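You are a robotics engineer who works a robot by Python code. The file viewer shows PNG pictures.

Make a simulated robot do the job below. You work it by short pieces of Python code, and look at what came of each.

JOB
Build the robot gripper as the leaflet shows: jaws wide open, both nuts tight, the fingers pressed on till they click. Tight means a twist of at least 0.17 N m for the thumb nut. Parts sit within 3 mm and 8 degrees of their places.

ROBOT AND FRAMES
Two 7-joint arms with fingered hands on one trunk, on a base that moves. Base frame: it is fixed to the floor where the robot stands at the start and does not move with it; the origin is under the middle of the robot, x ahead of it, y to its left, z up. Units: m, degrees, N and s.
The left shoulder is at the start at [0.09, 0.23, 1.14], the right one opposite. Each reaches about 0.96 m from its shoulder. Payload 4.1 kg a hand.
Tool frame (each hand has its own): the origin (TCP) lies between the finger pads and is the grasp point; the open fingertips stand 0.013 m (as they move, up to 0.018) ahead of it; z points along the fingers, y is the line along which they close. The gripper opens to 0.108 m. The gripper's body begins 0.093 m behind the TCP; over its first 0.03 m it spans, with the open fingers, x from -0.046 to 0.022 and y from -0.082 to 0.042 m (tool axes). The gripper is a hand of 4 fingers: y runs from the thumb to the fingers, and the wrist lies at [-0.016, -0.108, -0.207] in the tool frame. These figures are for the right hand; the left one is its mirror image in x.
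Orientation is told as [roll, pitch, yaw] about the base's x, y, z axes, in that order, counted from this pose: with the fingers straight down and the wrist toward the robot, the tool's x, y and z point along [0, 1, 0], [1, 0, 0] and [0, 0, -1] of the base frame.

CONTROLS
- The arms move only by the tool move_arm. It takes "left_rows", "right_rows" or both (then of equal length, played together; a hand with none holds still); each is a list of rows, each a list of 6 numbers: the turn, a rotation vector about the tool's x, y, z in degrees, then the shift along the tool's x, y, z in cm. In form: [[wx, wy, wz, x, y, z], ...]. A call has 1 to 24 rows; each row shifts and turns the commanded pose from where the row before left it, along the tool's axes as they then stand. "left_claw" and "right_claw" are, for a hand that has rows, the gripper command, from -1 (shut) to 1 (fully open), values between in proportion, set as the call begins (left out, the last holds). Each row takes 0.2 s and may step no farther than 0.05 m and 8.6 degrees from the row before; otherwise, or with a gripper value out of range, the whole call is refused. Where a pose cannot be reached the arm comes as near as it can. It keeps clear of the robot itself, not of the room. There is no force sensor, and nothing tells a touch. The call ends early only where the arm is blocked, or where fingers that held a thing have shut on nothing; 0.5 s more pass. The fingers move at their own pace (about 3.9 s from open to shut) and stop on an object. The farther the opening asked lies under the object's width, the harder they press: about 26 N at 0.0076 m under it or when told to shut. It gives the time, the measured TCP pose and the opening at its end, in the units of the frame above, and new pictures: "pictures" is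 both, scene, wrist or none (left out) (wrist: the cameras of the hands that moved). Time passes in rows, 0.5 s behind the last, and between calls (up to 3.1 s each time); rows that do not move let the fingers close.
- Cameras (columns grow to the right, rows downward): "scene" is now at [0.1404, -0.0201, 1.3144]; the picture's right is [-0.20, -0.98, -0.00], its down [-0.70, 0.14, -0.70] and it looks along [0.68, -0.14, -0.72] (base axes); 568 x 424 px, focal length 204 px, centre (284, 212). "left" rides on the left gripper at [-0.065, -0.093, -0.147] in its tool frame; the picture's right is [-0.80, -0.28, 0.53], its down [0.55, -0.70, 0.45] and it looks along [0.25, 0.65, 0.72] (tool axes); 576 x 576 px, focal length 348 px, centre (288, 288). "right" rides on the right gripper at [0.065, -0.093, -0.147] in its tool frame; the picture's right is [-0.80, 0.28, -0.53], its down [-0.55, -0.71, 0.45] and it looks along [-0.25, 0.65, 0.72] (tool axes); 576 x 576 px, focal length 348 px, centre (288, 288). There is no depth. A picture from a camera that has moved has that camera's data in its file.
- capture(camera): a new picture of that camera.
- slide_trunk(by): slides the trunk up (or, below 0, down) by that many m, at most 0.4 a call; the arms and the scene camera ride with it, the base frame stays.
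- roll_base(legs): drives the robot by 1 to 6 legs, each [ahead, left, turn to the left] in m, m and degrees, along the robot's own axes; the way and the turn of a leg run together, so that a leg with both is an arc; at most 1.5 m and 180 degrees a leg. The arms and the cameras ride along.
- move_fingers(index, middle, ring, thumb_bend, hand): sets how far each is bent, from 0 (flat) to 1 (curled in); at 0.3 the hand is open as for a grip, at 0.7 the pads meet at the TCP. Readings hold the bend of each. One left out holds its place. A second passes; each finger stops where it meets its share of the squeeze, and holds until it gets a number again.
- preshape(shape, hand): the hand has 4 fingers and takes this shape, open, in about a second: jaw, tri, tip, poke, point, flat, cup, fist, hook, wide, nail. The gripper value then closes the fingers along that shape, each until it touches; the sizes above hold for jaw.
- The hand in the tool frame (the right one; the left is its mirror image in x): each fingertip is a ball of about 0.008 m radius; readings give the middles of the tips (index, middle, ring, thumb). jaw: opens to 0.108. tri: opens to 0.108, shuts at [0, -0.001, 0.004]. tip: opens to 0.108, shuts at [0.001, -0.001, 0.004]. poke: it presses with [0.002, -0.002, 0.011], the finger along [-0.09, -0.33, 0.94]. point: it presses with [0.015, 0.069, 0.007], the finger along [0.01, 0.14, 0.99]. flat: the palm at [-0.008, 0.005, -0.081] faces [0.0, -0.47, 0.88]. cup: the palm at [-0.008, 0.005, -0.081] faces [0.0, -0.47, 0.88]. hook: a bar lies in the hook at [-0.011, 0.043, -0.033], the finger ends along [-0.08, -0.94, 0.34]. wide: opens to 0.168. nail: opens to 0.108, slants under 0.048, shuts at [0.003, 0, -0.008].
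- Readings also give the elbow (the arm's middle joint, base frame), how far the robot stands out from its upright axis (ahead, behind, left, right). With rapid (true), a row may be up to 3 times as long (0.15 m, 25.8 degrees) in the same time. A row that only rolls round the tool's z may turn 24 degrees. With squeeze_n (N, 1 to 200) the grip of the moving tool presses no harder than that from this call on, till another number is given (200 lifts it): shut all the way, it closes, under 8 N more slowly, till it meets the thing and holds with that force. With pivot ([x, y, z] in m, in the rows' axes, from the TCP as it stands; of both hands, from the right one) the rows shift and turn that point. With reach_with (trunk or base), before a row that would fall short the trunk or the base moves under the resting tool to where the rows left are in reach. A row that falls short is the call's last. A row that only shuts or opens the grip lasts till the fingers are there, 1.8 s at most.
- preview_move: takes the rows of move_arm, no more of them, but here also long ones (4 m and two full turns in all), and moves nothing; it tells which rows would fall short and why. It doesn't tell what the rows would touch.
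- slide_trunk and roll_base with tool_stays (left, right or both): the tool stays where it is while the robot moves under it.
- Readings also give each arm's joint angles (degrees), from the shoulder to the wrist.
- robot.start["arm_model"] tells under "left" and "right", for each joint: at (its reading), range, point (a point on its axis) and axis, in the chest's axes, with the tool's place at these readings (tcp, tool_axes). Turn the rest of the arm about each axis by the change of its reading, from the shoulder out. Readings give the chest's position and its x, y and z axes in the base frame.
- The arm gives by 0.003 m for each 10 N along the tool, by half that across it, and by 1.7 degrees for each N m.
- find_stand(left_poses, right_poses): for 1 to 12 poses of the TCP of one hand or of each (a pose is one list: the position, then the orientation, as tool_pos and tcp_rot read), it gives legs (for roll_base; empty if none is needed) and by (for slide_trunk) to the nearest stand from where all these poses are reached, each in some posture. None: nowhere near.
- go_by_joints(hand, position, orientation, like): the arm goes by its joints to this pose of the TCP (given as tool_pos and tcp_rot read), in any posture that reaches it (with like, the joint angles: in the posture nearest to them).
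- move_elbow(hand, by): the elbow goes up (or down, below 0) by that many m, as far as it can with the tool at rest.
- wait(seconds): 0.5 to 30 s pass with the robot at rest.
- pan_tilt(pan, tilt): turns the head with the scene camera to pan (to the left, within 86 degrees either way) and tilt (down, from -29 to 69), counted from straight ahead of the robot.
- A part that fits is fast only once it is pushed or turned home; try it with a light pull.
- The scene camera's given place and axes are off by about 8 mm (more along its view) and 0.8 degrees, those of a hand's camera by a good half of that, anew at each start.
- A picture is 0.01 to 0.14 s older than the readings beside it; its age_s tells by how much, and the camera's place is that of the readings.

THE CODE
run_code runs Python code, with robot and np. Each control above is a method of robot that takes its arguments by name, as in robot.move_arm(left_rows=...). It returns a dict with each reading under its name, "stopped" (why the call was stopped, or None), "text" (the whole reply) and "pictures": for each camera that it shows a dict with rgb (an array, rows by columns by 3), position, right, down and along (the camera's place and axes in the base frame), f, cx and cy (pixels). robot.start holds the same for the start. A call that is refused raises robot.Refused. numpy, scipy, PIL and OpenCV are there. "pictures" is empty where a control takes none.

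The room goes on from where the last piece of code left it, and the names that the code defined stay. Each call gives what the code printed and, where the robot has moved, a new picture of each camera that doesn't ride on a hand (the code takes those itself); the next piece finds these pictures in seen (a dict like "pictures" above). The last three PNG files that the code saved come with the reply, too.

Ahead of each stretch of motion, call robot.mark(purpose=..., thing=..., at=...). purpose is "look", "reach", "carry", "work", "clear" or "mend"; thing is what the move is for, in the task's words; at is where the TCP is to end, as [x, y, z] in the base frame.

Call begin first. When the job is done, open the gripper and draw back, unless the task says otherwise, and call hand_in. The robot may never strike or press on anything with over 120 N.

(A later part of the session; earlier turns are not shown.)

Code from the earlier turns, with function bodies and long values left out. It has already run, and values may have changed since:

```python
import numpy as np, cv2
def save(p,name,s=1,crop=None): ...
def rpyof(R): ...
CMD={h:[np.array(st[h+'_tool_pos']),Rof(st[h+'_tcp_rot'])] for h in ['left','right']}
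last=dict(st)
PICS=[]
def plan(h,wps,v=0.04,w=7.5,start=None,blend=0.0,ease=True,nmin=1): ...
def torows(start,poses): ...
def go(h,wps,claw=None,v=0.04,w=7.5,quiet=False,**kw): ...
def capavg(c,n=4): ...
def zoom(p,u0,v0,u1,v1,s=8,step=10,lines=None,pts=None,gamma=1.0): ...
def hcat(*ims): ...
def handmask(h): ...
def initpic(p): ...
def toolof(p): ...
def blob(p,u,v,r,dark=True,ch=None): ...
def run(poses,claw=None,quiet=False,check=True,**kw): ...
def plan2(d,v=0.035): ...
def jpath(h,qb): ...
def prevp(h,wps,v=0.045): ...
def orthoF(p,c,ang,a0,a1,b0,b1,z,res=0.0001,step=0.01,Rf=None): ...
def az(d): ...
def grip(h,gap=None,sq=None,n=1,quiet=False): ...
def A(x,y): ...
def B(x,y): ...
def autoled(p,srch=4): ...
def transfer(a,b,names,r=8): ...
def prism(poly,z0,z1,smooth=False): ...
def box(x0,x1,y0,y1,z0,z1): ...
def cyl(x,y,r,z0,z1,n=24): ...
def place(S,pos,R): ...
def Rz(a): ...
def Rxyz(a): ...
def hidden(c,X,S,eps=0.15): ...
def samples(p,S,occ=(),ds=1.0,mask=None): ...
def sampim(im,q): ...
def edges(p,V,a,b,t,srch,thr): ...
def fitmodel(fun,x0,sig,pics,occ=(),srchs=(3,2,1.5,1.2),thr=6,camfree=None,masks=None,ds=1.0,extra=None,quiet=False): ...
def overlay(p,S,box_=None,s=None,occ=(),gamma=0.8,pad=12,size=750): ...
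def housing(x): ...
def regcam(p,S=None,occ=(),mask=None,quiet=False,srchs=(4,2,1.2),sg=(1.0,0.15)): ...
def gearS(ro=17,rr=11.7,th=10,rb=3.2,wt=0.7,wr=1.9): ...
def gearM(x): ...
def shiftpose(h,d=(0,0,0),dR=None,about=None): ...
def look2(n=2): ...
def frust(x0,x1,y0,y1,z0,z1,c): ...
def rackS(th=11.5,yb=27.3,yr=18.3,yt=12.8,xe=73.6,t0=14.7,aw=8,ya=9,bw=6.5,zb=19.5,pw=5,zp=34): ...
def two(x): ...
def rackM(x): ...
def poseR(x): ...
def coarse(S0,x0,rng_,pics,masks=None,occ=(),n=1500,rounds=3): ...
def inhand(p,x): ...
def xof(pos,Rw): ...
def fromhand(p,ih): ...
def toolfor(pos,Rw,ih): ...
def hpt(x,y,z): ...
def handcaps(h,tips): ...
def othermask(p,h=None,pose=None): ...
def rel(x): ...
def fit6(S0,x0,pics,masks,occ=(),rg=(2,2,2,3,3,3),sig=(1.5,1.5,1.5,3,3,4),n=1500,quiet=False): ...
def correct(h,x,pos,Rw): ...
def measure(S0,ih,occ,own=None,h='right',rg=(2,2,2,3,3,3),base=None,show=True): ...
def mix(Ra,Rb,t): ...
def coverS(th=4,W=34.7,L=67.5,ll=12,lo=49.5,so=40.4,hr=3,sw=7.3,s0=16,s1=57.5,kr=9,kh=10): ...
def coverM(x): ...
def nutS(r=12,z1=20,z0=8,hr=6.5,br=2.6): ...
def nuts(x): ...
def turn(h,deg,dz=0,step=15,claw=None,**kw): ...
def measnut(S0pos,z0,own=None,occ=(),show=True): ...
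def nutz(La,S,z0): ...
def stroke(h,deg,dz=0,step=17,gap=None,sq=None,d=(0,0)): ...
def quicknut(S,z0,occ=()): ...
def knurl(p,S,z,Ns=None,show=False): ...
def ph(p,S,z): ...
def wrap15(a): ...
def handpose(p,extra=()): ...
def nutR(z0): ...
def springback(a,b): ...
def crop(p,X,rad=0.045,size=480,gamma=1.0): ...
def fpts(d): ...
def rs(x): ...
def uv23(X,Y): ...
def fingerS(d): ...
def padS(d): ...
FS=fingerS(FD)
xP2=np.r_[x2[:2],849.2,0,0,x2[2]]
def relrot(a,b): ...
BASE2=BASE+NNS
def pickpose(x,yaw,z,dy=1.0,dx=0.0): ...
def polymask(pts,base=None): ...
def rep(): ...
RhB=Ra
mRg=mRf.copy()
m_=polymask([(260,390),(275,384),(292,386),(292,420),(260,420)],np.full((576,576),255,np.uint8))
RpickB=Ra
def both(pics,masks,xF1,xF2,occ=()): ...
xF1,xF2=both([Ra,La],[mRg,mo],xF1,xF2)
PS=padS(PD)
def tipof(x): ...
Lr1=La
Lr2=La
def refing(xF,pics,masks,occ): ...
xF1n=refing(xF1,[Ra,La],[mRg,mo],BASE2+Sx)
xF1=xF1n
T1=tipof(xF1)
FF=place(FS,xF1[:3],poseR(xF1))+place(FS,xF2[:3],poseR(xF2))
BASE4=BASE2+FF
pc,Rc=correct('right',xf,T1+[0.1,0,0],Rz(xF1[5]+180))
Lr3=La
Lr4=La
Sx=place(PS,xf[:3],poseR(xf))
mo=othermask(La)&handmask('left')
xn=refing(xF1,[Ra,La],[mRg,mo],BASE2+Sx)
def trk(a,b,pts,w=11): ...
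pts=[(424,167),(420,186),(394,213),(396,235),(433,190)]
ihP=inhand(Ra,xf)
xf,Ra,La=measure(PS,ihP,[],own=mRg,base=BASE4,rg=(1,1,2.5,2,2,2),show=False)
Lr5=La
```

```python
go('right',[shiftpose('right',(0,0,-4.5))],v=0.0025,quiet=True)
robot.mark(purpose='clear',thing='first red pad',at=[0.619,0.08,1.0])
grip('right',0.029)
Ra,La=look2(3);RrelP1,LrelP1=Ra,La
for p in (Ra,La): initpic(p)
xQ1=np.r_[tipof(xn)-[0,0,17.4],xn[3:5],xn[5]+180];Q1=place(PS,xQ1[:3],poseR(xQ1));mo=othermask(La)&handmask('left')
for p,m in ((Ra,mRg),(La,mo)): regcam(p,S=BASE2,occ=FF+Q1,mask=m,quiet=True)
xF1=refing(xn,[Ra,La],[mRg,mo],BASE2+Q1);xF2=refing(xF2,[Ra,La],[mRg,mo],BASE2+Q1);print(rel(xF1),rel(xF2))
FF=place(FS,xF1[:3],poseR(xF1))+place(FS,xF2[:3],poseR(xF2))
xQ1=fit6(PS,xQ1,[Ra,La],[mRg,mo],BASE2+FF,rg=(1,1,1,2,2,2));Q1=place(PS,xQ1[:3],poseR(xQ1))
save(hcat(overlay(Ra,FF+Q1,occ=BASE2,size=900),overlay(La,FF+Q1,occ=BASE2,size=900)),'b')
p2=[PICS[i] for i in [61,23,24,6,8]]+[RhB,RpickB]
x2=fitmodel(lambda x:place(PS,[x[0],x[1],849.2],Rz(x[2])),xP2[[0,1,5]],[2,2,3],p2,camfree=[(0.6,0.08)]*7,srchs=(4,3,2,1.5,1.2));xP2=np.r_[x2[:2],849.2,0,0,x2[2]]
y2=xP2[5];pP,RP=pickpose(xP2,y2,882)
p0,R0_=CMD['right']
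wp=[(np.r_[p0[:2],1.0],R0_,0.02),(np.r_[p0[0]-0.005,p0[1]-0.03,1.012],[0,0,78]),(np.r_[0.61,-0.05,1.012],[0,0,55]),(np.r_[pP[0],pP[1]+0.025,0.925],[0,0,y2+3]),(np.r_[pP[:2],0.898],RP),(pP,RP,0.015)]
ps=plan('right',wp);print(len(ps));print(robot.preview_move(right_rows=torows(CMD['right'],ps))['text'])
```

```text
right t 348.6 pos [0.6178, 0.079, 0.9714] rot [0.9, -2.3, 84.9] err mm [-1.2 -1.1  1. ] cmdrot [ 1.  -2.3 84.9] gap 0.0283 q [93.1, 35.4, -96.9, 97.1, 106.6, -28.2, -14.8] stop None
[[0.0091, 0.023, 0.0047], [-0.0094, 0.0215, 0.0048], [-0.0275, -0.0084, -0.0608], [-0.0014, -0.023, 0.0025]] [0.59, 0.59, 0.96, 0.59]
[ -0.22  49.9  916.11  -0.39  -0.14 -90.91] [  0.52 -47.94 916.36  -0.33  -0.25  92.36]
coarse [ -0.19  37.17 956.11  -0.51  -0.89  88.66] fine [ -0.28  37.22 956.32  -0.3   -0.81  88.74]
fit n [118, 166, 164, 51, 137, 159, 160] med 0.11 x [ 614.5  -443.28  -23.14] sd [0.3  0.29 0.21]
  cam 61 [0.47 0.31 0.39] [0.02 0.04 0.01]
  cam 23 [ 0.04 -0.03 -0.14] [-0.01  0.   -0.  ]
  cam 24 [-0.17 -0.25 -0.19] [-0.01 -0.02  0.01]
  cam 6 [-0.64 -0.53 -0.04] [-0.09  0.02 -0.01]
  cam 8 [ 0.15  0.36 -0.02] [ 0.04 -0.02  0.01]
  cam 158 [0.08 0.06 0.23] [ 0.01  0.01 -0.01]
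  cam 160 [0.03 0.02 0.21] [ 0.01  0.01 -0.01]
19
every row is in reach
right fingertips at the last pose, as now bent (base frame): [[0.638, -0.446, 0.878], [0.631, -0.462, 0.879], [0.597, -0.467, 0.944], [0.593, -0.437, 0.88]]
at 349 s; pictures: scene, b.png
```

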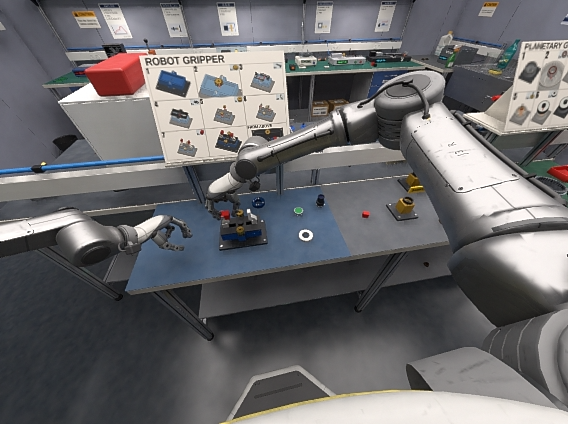

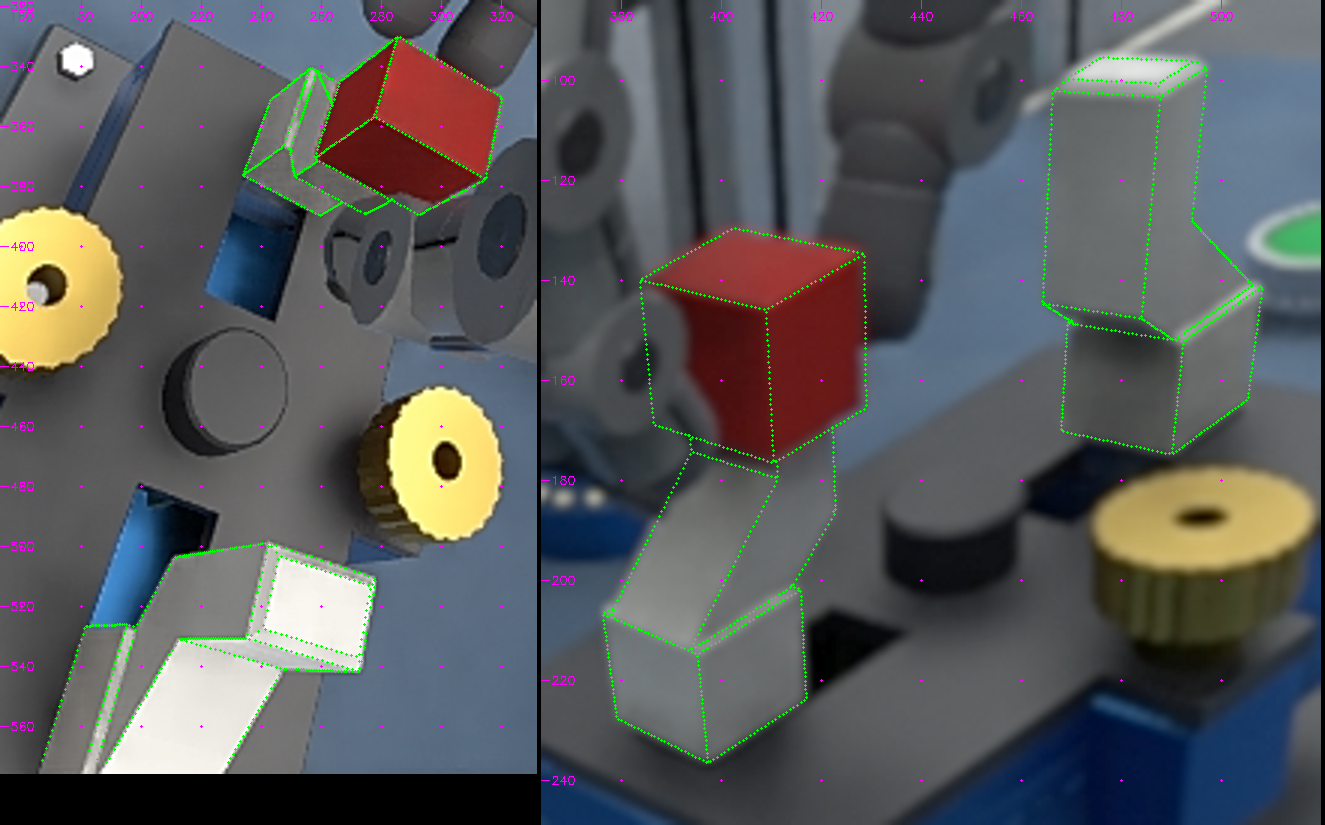

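```python
robot.mark(purpose='reach',thing='second red pad',at=[round(float(v),4) for v in pickpose(xP2,y2,866)[0]])
run({'right':ps},{'right':None})
print(last['right_elbow'],last['right_fingertips'])
Ra=capavg('right',3);initpic(Ra);LP1=capavg('left',6)
S=place(PS,xP2[:3],poseR(xP2));print(inhand(Ra,xP2)[0])
im0=overlay(Ra,S,size=700,pad=50)
regcam(Ra,S=S,mask=m_,sg=(0.7,0.1),srchs=(3,2,1.5,1.2));ih=inhand(Ra,xP2);print(ih[0])
save(hcat(im0,overlay(Ra,S,size=700,pad=50)),'a')
```

```text
right t 353.5 pos [0.6149, -0.4453, 0.883] rot [-0.2, 0.2, -23.3] err mm [-0.5 -1.6  1. ] cmdrot [  0.    0.  -23.1] gap 0.0277 q [65.5, 80.8, -102.7, 111.7, 27.7, -48.4, 105.4] stop None
[0.268, -0.5762, 1.2757] [[0.0091, 0.023, 0.0047], [-0.0094, 0.0215, 0.0048], [-0.0265, -0.0077, -0.0606], [-0.0014, -0.023, 0.0025]]
[ 1.5371 -1.1449 33.6754]
fit n [124] med 0.13 x [0.] sd [0.]
  cam 194 [ 0.27  1.17 -0.41] [ 0.03 -0.09  0.02]
[ 0.0306 -0.9398 33.1433]
at 354 s; pictures: scene, a.png
```

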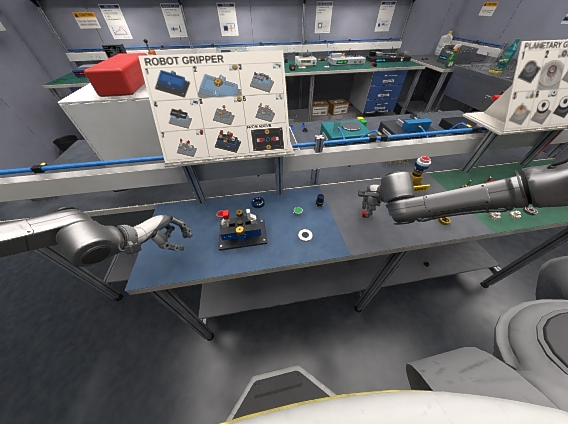

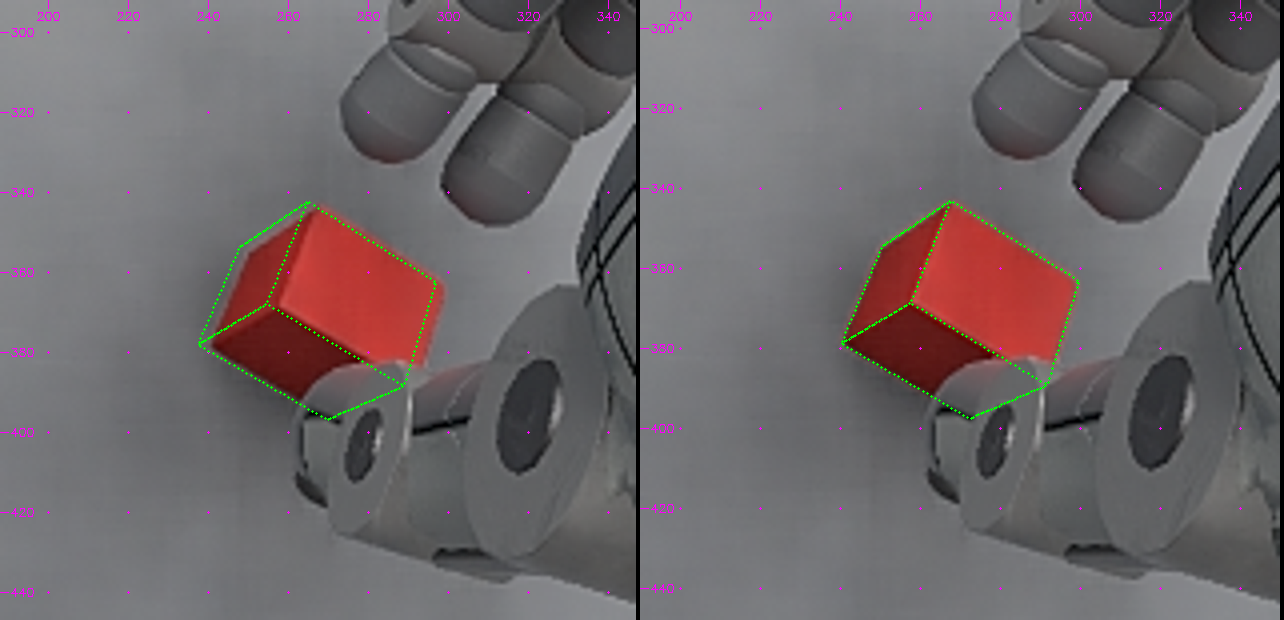

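```python
d=CMD['right'][1]@(ih[0]-np.array([-0.2,-1,17.3]));print(d)
go('right',[shiftpose('right',d)],v=0.007)
grip('right',sq=14)
Ra=capavg('right',4);initpic(Ra)
x=fit6(PS,xP2,[Ra],[mRg],rg=(2,2,1,4,4,4),sig=(1,1,0.5,4,4,4),quiet=True);print(x.round(2));ihP=inhand(Ra,x);print(ihP)
save(hcat(cv2.resize(Ra['rgb'],(700,700)),overlay(Ra,place(PS,x[:3],poseR(x)),size=700,pad=50)),'a')
T2=tipof(xF2);Rp2=Rz(xF2[5]);BASE5=BASE2+FF+Q1
pt,Rt=toolfor(T2+[0,0,4],Rp2,ihP);print(pt,rpyof(Rt))
p0,R0_=CMD['right']
ps=plan('right',[(p0+[0,0,0.022],R0_,0.012),(np.r_[0.613,-0.39,0.93],[0,0,-12]),(np.r_[0.613,-0.07,1.008],[0,0,72]),(np.r_[pt[0],pt[1]-0.008,1.008],Rt),(pt,Rt,0.012)])
print(len(ps));print(robot.preview_move(right_rows=torows(CMD['right'],ps))['text'])
```

```text
[  0.1459   0.1884 -15.8433]
right t 354.6 pos [0.6149, -0.4449, 0.8672] rot [-0.2, 0.2, -23.3] err mm [-0.7 -1.4  1. ] cmdrot [  0.    0.  -23.1] gap 0.0277 q [63.6, 79.5, -102.3, 110.2, 26.0, -47.8, 106.6] stop None
right t 356.1 pos [0.6149, -0.4447, 0.8673] rot [-0.2, 0.2, -23.3] err mm [-0.7 -1.2  1.1] cmdrot [  0.    0.  -23.1] gap 0.0112 q [63.6, 79.5, -102.3, 110.2, 25.9, -47.8, 106.6] stop None
[[0.0101, 0.0114, 0.0044], [-0.0085, 0.0114, 0.0046], [-0.0271, -0.0064, -0.0638], [-0.0001, -0.0158, 0.0028]] [0.67, 0.67, 0.98, 0.64]
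[ 613.66 -445.38  849.39   -1.38    2.02  -20.12]
(array([-0.8887, -1.2056, 17.7085]), array([[ 0.0534,  0.9981,  0.0321],
       [ 0.9984, -0.054 ,  0.0188],
       [ 0.0205,  0.0311, -0.9993]]))
[0.6157 0.0072 0.9955] [ 1.8416 -1.0799 87.395 ]
20
every row is in reach
right fingertips at the last pose, as now bent (base frame): [[0.605, 0.017, 0.992], [0.624, 0.017, 0.992], [0.644, -0.004, 1.06], [0.614, -0.01, 0.993]]
at 356 s; pictures: scene, a.png
```

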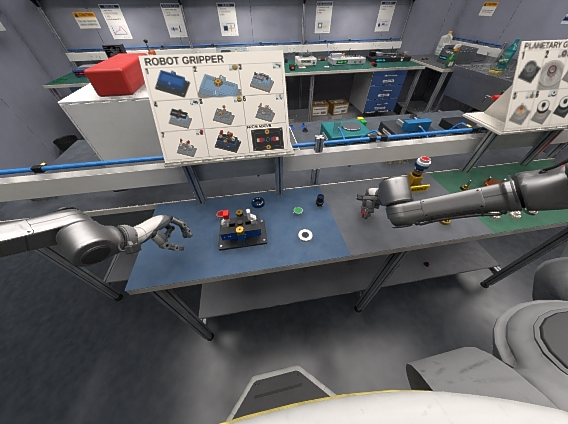

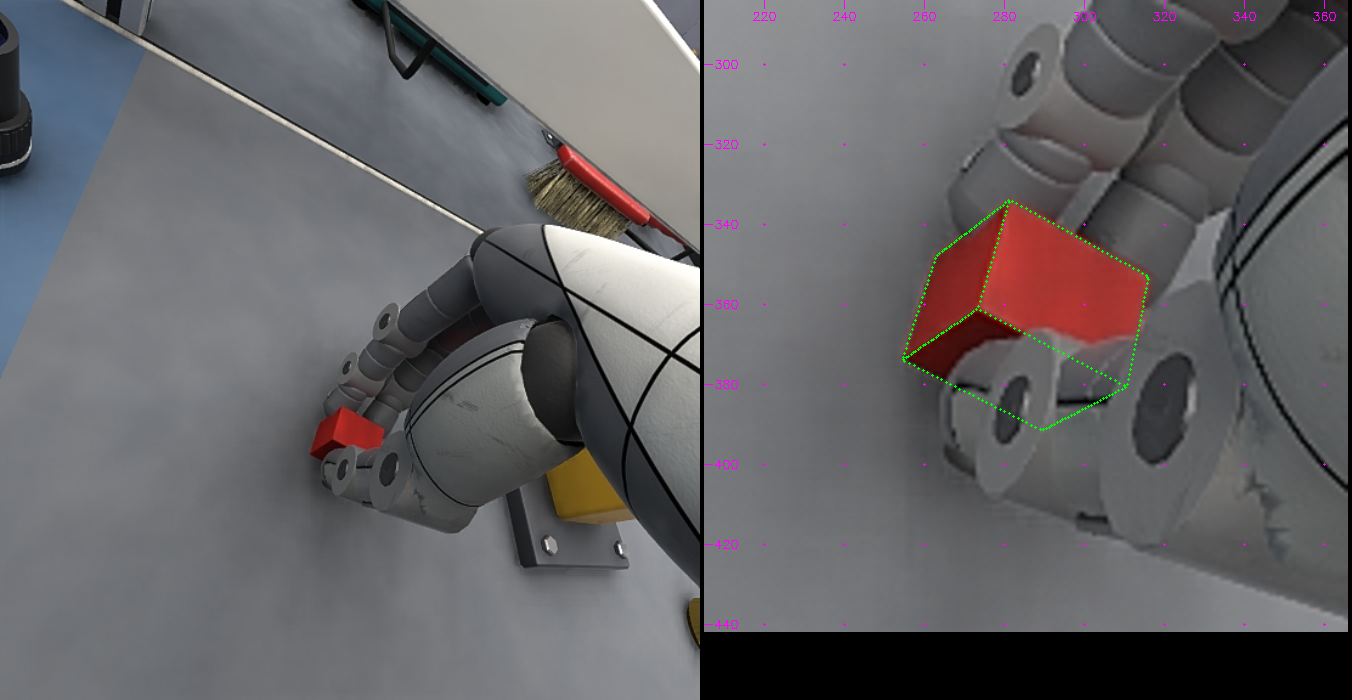

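```python
robot.mark(purpose='carry',thing='second red pad',at=[round(float(v),4) for v in pt-[0,0,0.021]])
run({'right':ps},{'right':None})
xf,Ra,La=measure(PS,ihP,[],own=mRg,base=BASE5,rg=(2,2,2,5,5,5));rep();print(last['right_elbow'],rel(np.r_[T2,0,0,xF2[5]]))
Sx=place(PS,xf[:3],poseR(xf));mo=othermask(La)&handmask('left');xn=refing(xF2,[Ra,La],[mRg,mo],BASE2+Sx);print(rel(xn),rel(np.r_[tipof(xn),0,0,0]))
save(hcat(overlay(Ra,BASE5,box_=[150,230,360,460],occ=Sx,size=1000),overlay(La,BASE5,box_=[430,50,530,150],occ=Sx,size=900)),'b')
```

```text
right t 361.4 pos [0.6168, 0.0066, 0.9952] rot [1.9, -1.2, 87.1] err mm [ 1.1 -0.6 -0.3] cmdrot [ 1.8 -1.1 87.4] gap 0.0101 q [94.0, 44.6, -95.8, 100.7, 117.6, -33.6, -27.5] stop None
expected [  0.37 -35.53 977.64   0.03  -0.02  92.04]
rigid    [ -0.36 -36.31 977.43   0.13  -0.18  92.13]
coarse [ -0.54 -36.38 977.66   0.79   0.58  92.24] fine [ -0.61 -36.35 977.6    0.64   0.83  92.13]
coarse [ -0.51 -36.36 977.62   0.88   0.5   92.13] fine [ -0.61 -36.35 977.61   0.66   0.84  92.12]
ih [-0.6 -1.2 17.5] tool [615.5   5.5 995.2] cmd [615.7   7.2 995.5] [[0.0092, 0.0114, 0.0045], [-0.0101, 0.0128, 0.0037], [-0.0271, -0.0033, -0.0714], [-0.0001, -0.0158, 0.0028]]
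[0.445, -0.3641, 1.3378] [ -0.28 -34.63 973.79   0.     0.    92.36]
[  0.42 -47.77 916.3   -0.21  -0.15  92.64] [ -0.34 -34.58 973.75   0.     0.     1.86]
at 361 s; pictures: scene, a.png, b.png
```

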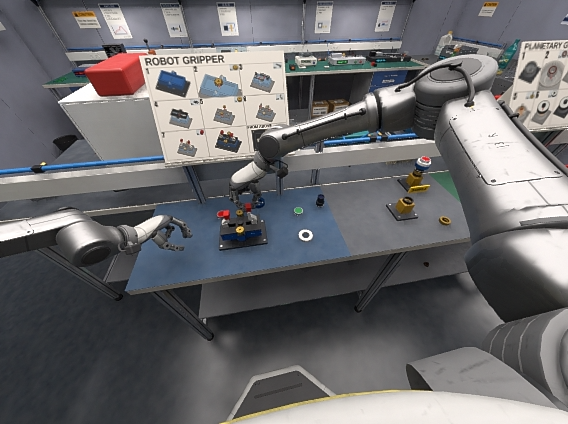

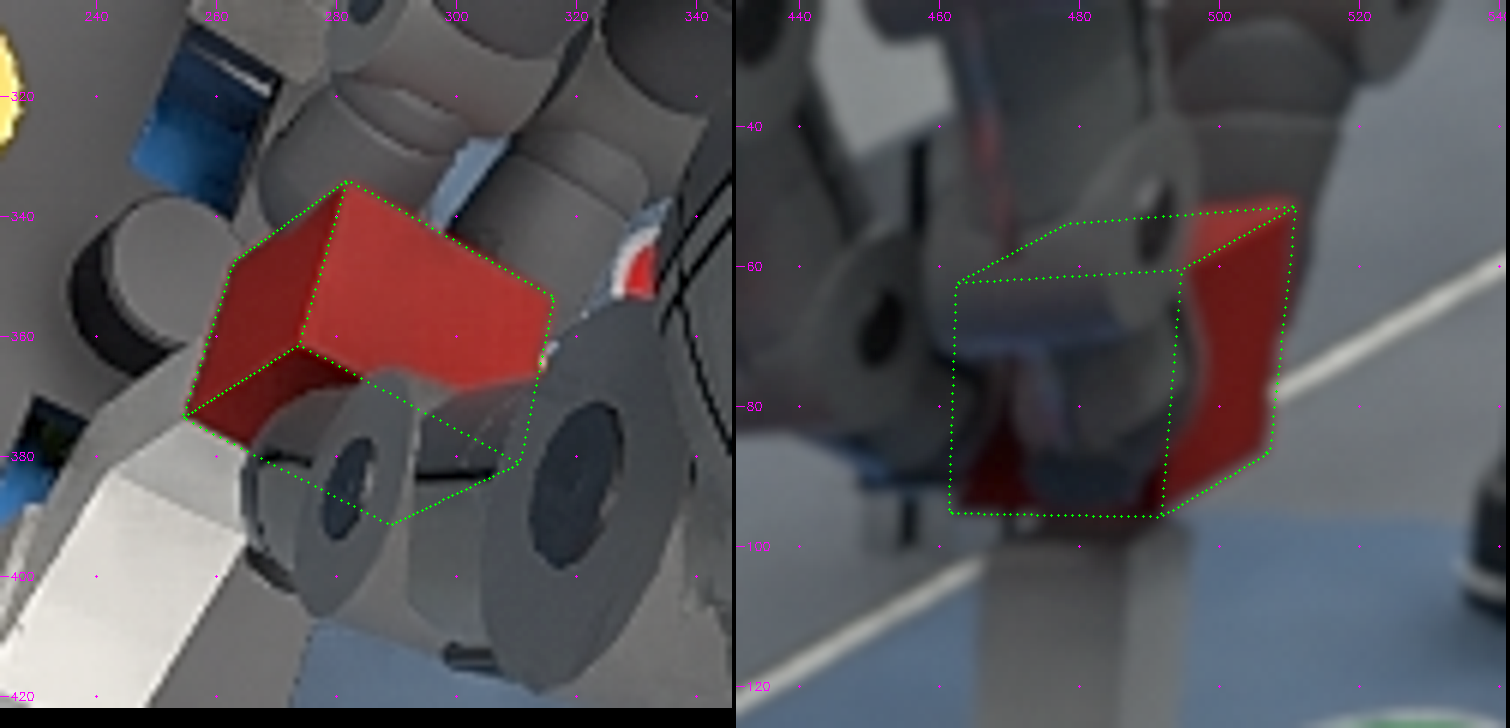

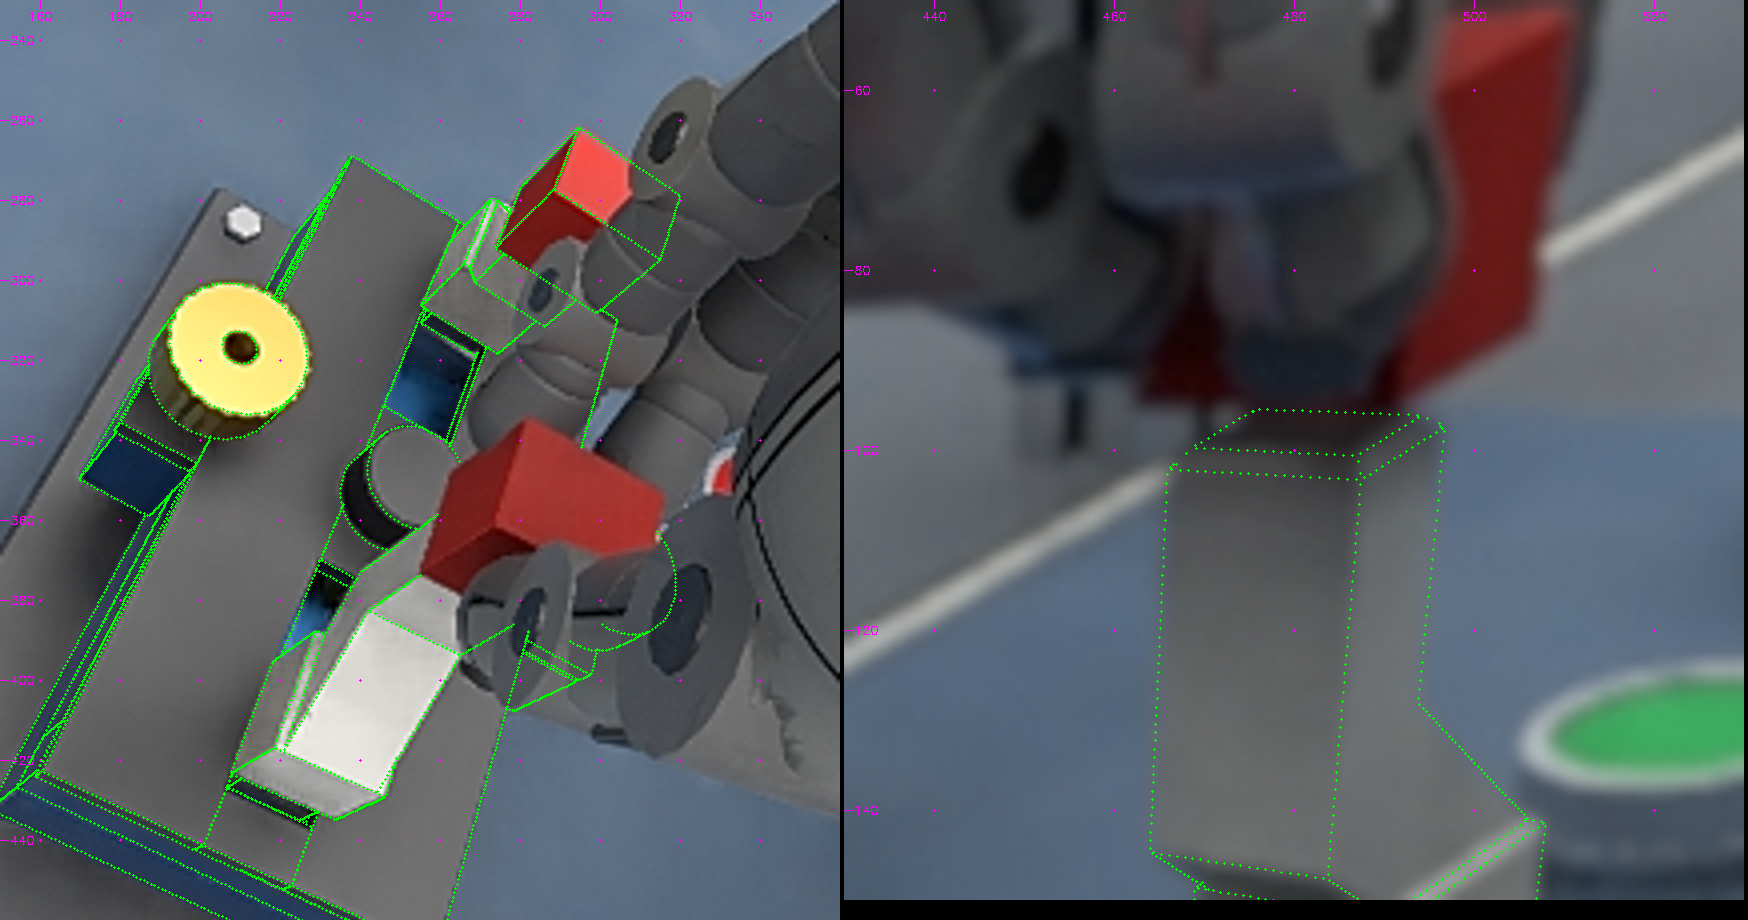

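```python
ihP=inhand(Ra,xf);xF2=xn;T2=tipof(xF2)
pc,Rc=correct('right',np.r_[xf[:3],xf[3:5]*0.5,xf[5]],T2+[0.3,0.2,1.0],Rz(xF2[5]))
go('right',[(pc,Rc)],v=0.002,quiet=True)
xf,Ra,La=measure(PS,ihP,[],own=mRg,base=BASE5,rg=(1,1,1,2,2,2));rep();ihP=inhand(Ra,xf)
e=T2[:2]-xf[:2];print(e);assert np.abs(e).max()<1.0
pc,Rc=shiftpose('right',np.r_[e,-0.6])
robot.mark(purpose='work',thing='second red pad',at=[round(float(v),4) for v in pc-[0,0.0025,0.018]])
go('right',[(pc,Rc,0.0015),(pc-[0,0,0.007],Rc)],v=0.003)
xf,Ra,La=measure(PS,ihP,[],own=mRg,base=BASE5,rg=(1,1,2.5,3,3,2));rep()
```

```text
expected [ -0.31 -34.92 974.88   0.23   0.65  92.91]
rigid    [ -0.66 -34.07 975.38   0.41   0.49  92.94]
coarse [ -0.49 -34.21 975.42   0.08  -0.08  92.65] fine [ -0.63 -34.07 975.36   0.34   0.36  93.  ]
coarse [ -0.41 -34.04 975.33   0.47  -0.25  92.89] fine [ -0.62 -34.03 975.34   0.43   0.32  93.03]
ih [-0.7 -1.2 17.6] tool [615.4   7.8 992.9] cmd [616.2   9.2 992.7] [[0.0092, 0.0114, 0.0045], [-0.0101, 0.0128, 0.0037], [-0.0271, -0.0033, -0.0714], [-0.0001, -0.0158, 0.0028]]
[ 0.2649 -0.5609]
right t 363.6 pos [0.615, 0.0071, 0.9858] rot [1.4, -0.9, 88.0] err mm [-1.4 -1.6  0.7] cmdrot [ 1.4 -0.8 87.9] gap 0.0102 q [93.2, 43.9, -95.9, 100.2, 116.7, -33.5, -28.3] stop None
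expected [ -0.68 -34.22 968.36   0.35   0.41  93.01]
rigid    [ -0.38 -34.82 967.89   0.52   0.26  93.02]
coarse [ -0.19 -34.77 967.96   1.03  -0.55  93.14] fine [ -0.34 -34.78 967.94   0.86   0.1   92.94]
coarse [ -0.18 -34.84 967.94   0.81  -0.66  92.88] fine [ -0.34 -34.79 967.93   0.82   0.1   92.92]
ih [-0.7 -1.2 17.5] tool [615.6   7.  985.5] cmd [616.4   8.7 985.1] [[0.0092, 0.0114, 0.0045], [-0.0101, 0.0128, 0.0037], [-0.0271, -0.0033, -0.0714], [-0.0001, -0.0158, 0.0028]]
at 364 s; pictures: scene, a.png
```

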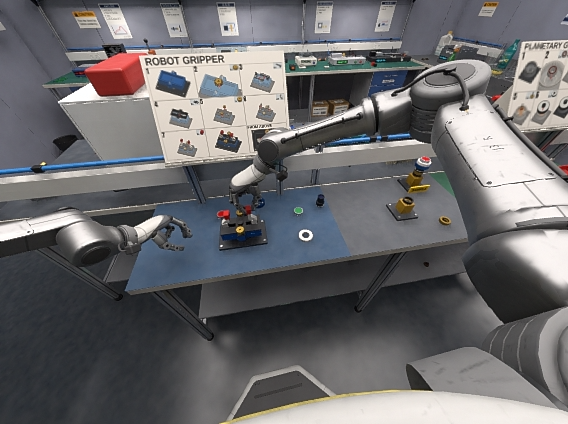

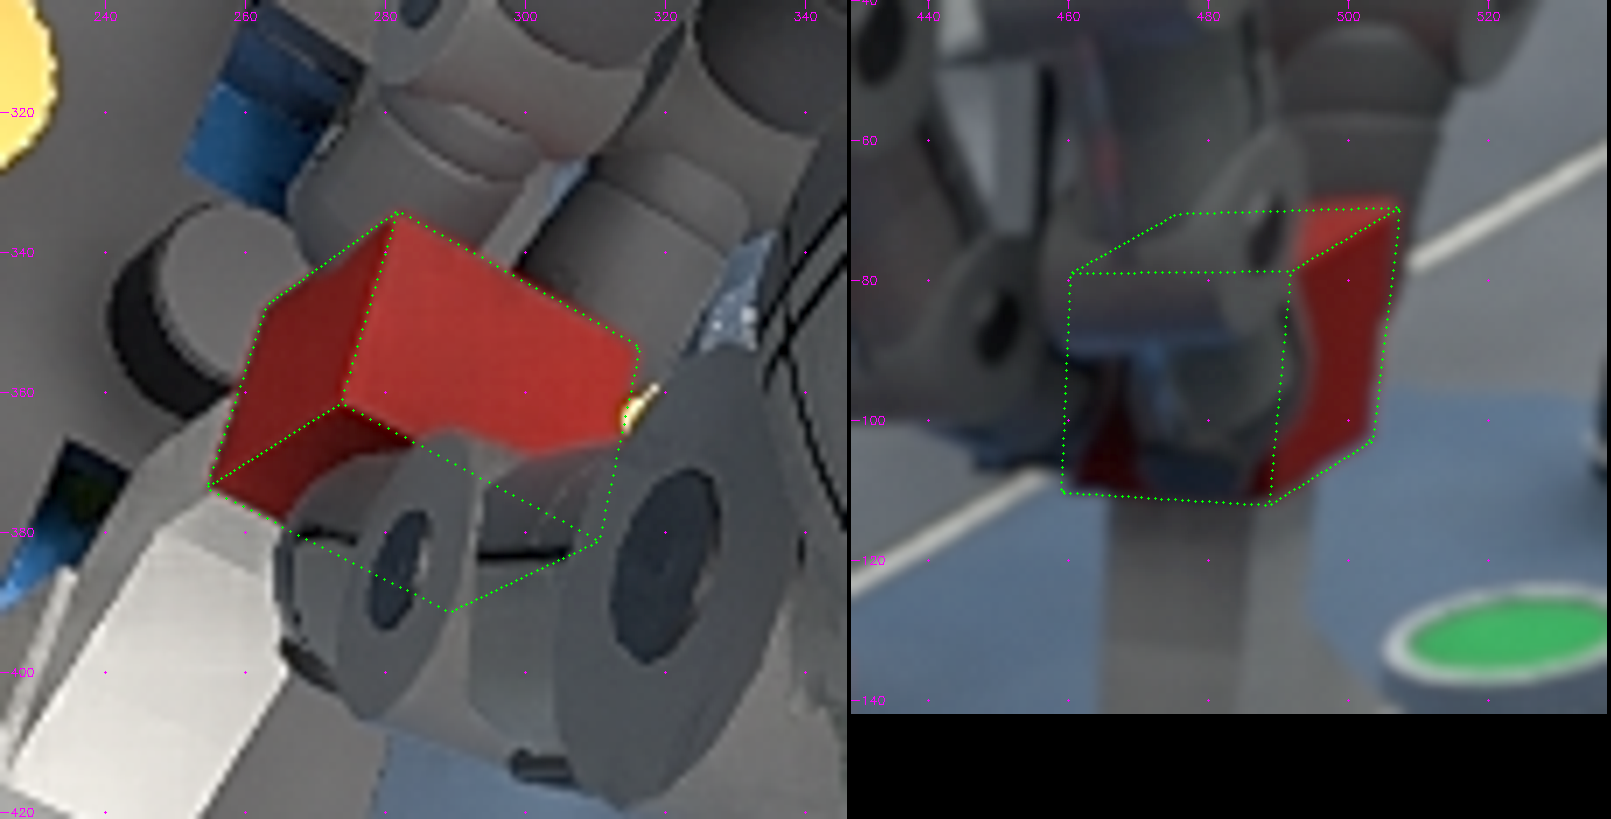

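```python
ihP=inhand(Ra,xf)
pa_,Ra_=shiftpose('right',(0,0,-5))
pc,Rc=shiftpose('right',(0.2,-2.7,-11),Rz(-2.3))
go('right',[(pa_,Ra_,0.003),(pc,Rc,0.002),(pc-[0,0,0.0045],Rc,0.003)],claw=-1,squeeze_n=20)
xf,Ra,La=measure(PS,ihP,[],own=mRg,base=BASE2+place(FS,xF1[:3],poseR(xF1))+Q1,rg=(1.5,1.5,3,3,3,2));rep()
Sx=place(PS,xf[:3],poseR(xf));mo=othermask(La)&handmask('left')
xn=fit6(FS,xF2+[0,-2.3,0,0,0,-1.5],[Ra,La],[mRg,mo],BASE2+Sx,rg=(1,1.5,0.5,1,1,2));print(rel(np.r_[tipof(xn),0,0,0]));print(rel(refing(xF1,[Ra,La],[mRg,mo],BASE2+Q1)))
S2=place(FS,xn[:3],poseR(xn))
save(hcat(overlay(Ra,S2+Sx,occ=BASE2,size=900),overlay(La,S2+Sx,occ=BASE2,size=900)),'a')
```

```text
right t 365.7 pos [0.6149, 0.0048, 0.9747] rot [1.5, -0.9, 85.7] err mm [-1.7 -1.2  5.1] cmdrot [ 1.4 -0.8 85.6] gap 0.0097 q [93.0, 43.6, -98.1, 100.9, 114.1, -30.5, -24.9] stop None
expected [ -0.79 -37.33 957.02   0.63   0.28  90.66]
rigid    [ -0.19 -37.06 955.19   0.75  -0.06  90.67]
coarse [  0.02 -37.19 956.11   0.39  -1.72  90.81] fine [ -0.21 -37.22 956.16   0.54  -1.21  90.72]
coarse [ -0.11 -37.68 956.37  -1.11  -1.49  90.3 ] fine [ -0.25 -37.39 956.22  -0.    -1.08  90.59]
ih [-0.6 -1.5 16.5] tool [615.7   4.8 972.8] cmd [616.6   6.  969.6] [[0.0092, 0.0114, 0.0045], [-0.0084, 0.0119, 0.0047], [-0.0271, -0.0033, -0.0714], [0.0001, -0.0148, 0.0026]]
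coarse [  0.45 -50.28 916.45   0.42  -1.07  92.6 ] fine [  0.28 -50.29 916.25   0.11  -0.37  92.79]
[ -0.72 -37.42 973.77   0.     0.     1.86]
[ -0.21  49.91 916.14  -0.35  -0.33 -90.66]
at 366 s; pictures: scene, a.png
```

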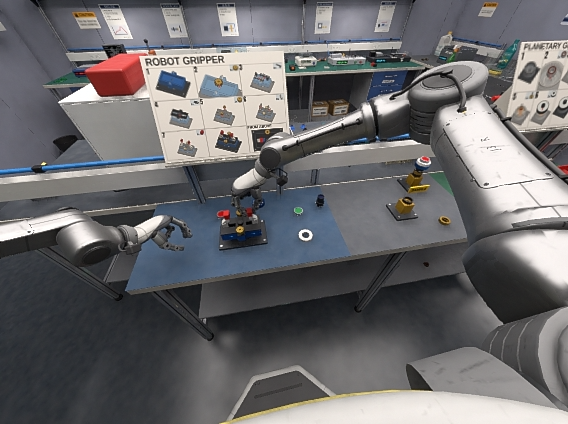

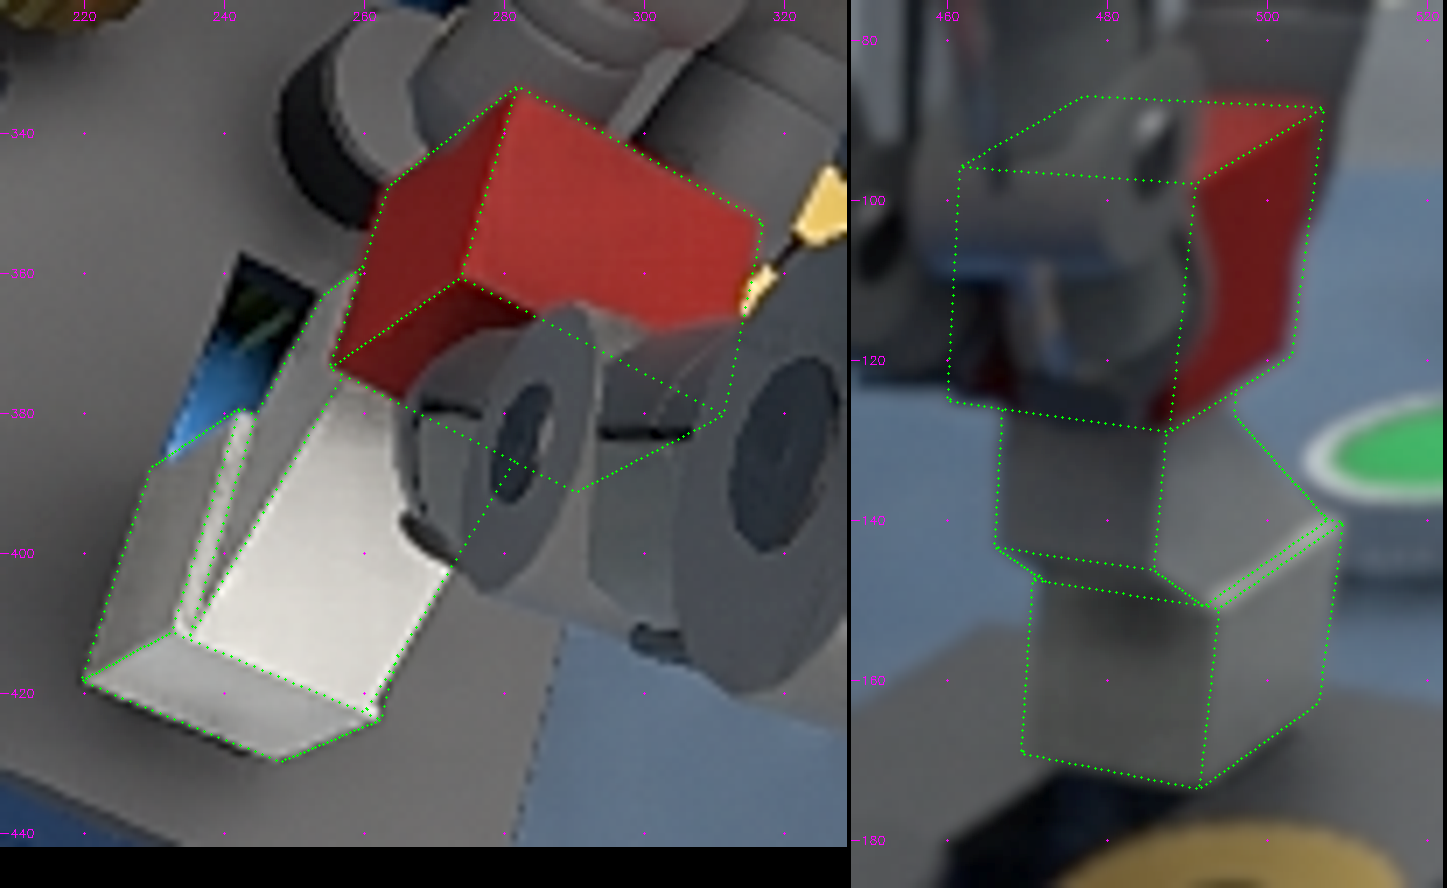

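```python
xF2=xn;xQ2=xf.copy()
robot.mark(purpose='clear',thing='second red pad',at=[0.55,-0.12,1.03])
go('right',[shiftpose('right',(0,0,2))],quiet=True)
grip('right',0.03)
Ra,La=look2(4);RrelP2,LrelP2=Ra,La
for p in (Ra,La): initpic(p)
def allfit(pics,masks):
    global xF1,xF2,xQ1,xQ2,ALL
    mk=lambda:(place(FS,xF1[:3],poseR(xF1))+place(FS,xF2[:3],poseR(xF2)),place(PS,xQ1[:3],poseR(xQ1))+place(PS,xQ2[:3],poseR(xQ2)))
    F_,Q_=mk()
    for p,m in zip(pics,masks): regcam(p,S=BASE2,occ=F_+Q_,mask=m,quiet=True)
    xF1=refing(xF1,pics,masks,BASE2+Q_);xF2=refing(xF2,pics,masks,BASE2+Q_);print('fingers',rel(xF1),rel(xF2))
    F_,Q_=mk()
    xQ1=fit6(PS,xQ1,pics,masks,BASE2+F_,rg=(1,1,1,2,2,2),quiet=True);xQ2=fit6(PS,xQ2,pics,masks,BASE2+F_,rg=(1,1,1,2,2,2),quiet=True);print('pads',rel(xQ1),rel(xQ2))
    F_,Q_=mk();ALL=F_+Q_
allfit([Ra,La],[mRg,othermask(La)&handmask('left')])
save(hcat(overlay(Ra,ALL,occ=BASE2,size=900),overlay(La,ALL,occ=BASE2,size=900)),'a')
save(hcat(zoom(PICS[3],250,0,576,400,3,step=100),zoom(PICS[0],0,0,300,400,3,step=100)),'b')
```

```text
right t 367.8 pos [0.6148, 0.0037, 0.9728] rot [1.5, -0.9, 85.8] err mm [-1.8 -2.3  1.2] cmdrot [ 1.4 -0.8 85.6] gap 0.0294 q [93.0, 43.7, -98.2, 101.1, 114.0, -30.4, -24.8] stop None
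[[0.0094, 0.0232, 0.0054], [-0.0102, 0.023, 0.0035], [-0.0273, -0.0085, -0.0606], [-0.0019, -0.0241, 0.0036]] [0.58, 0.59, 0.96, 0.59]
fingers [ -0.16  49.9  916.16  -0.43  -0.19 -90.9 ] [  0.26 -50.31 916.27   0.18  -0.43  92.75]
pads [ -0.17  37.02 956.51  -1.33  -0.67  88.68] [ -0.45 -37.65 956.4   -0.25  -0.75  90.71]
at 368 s; pictures: scene, a.png, b.png
```

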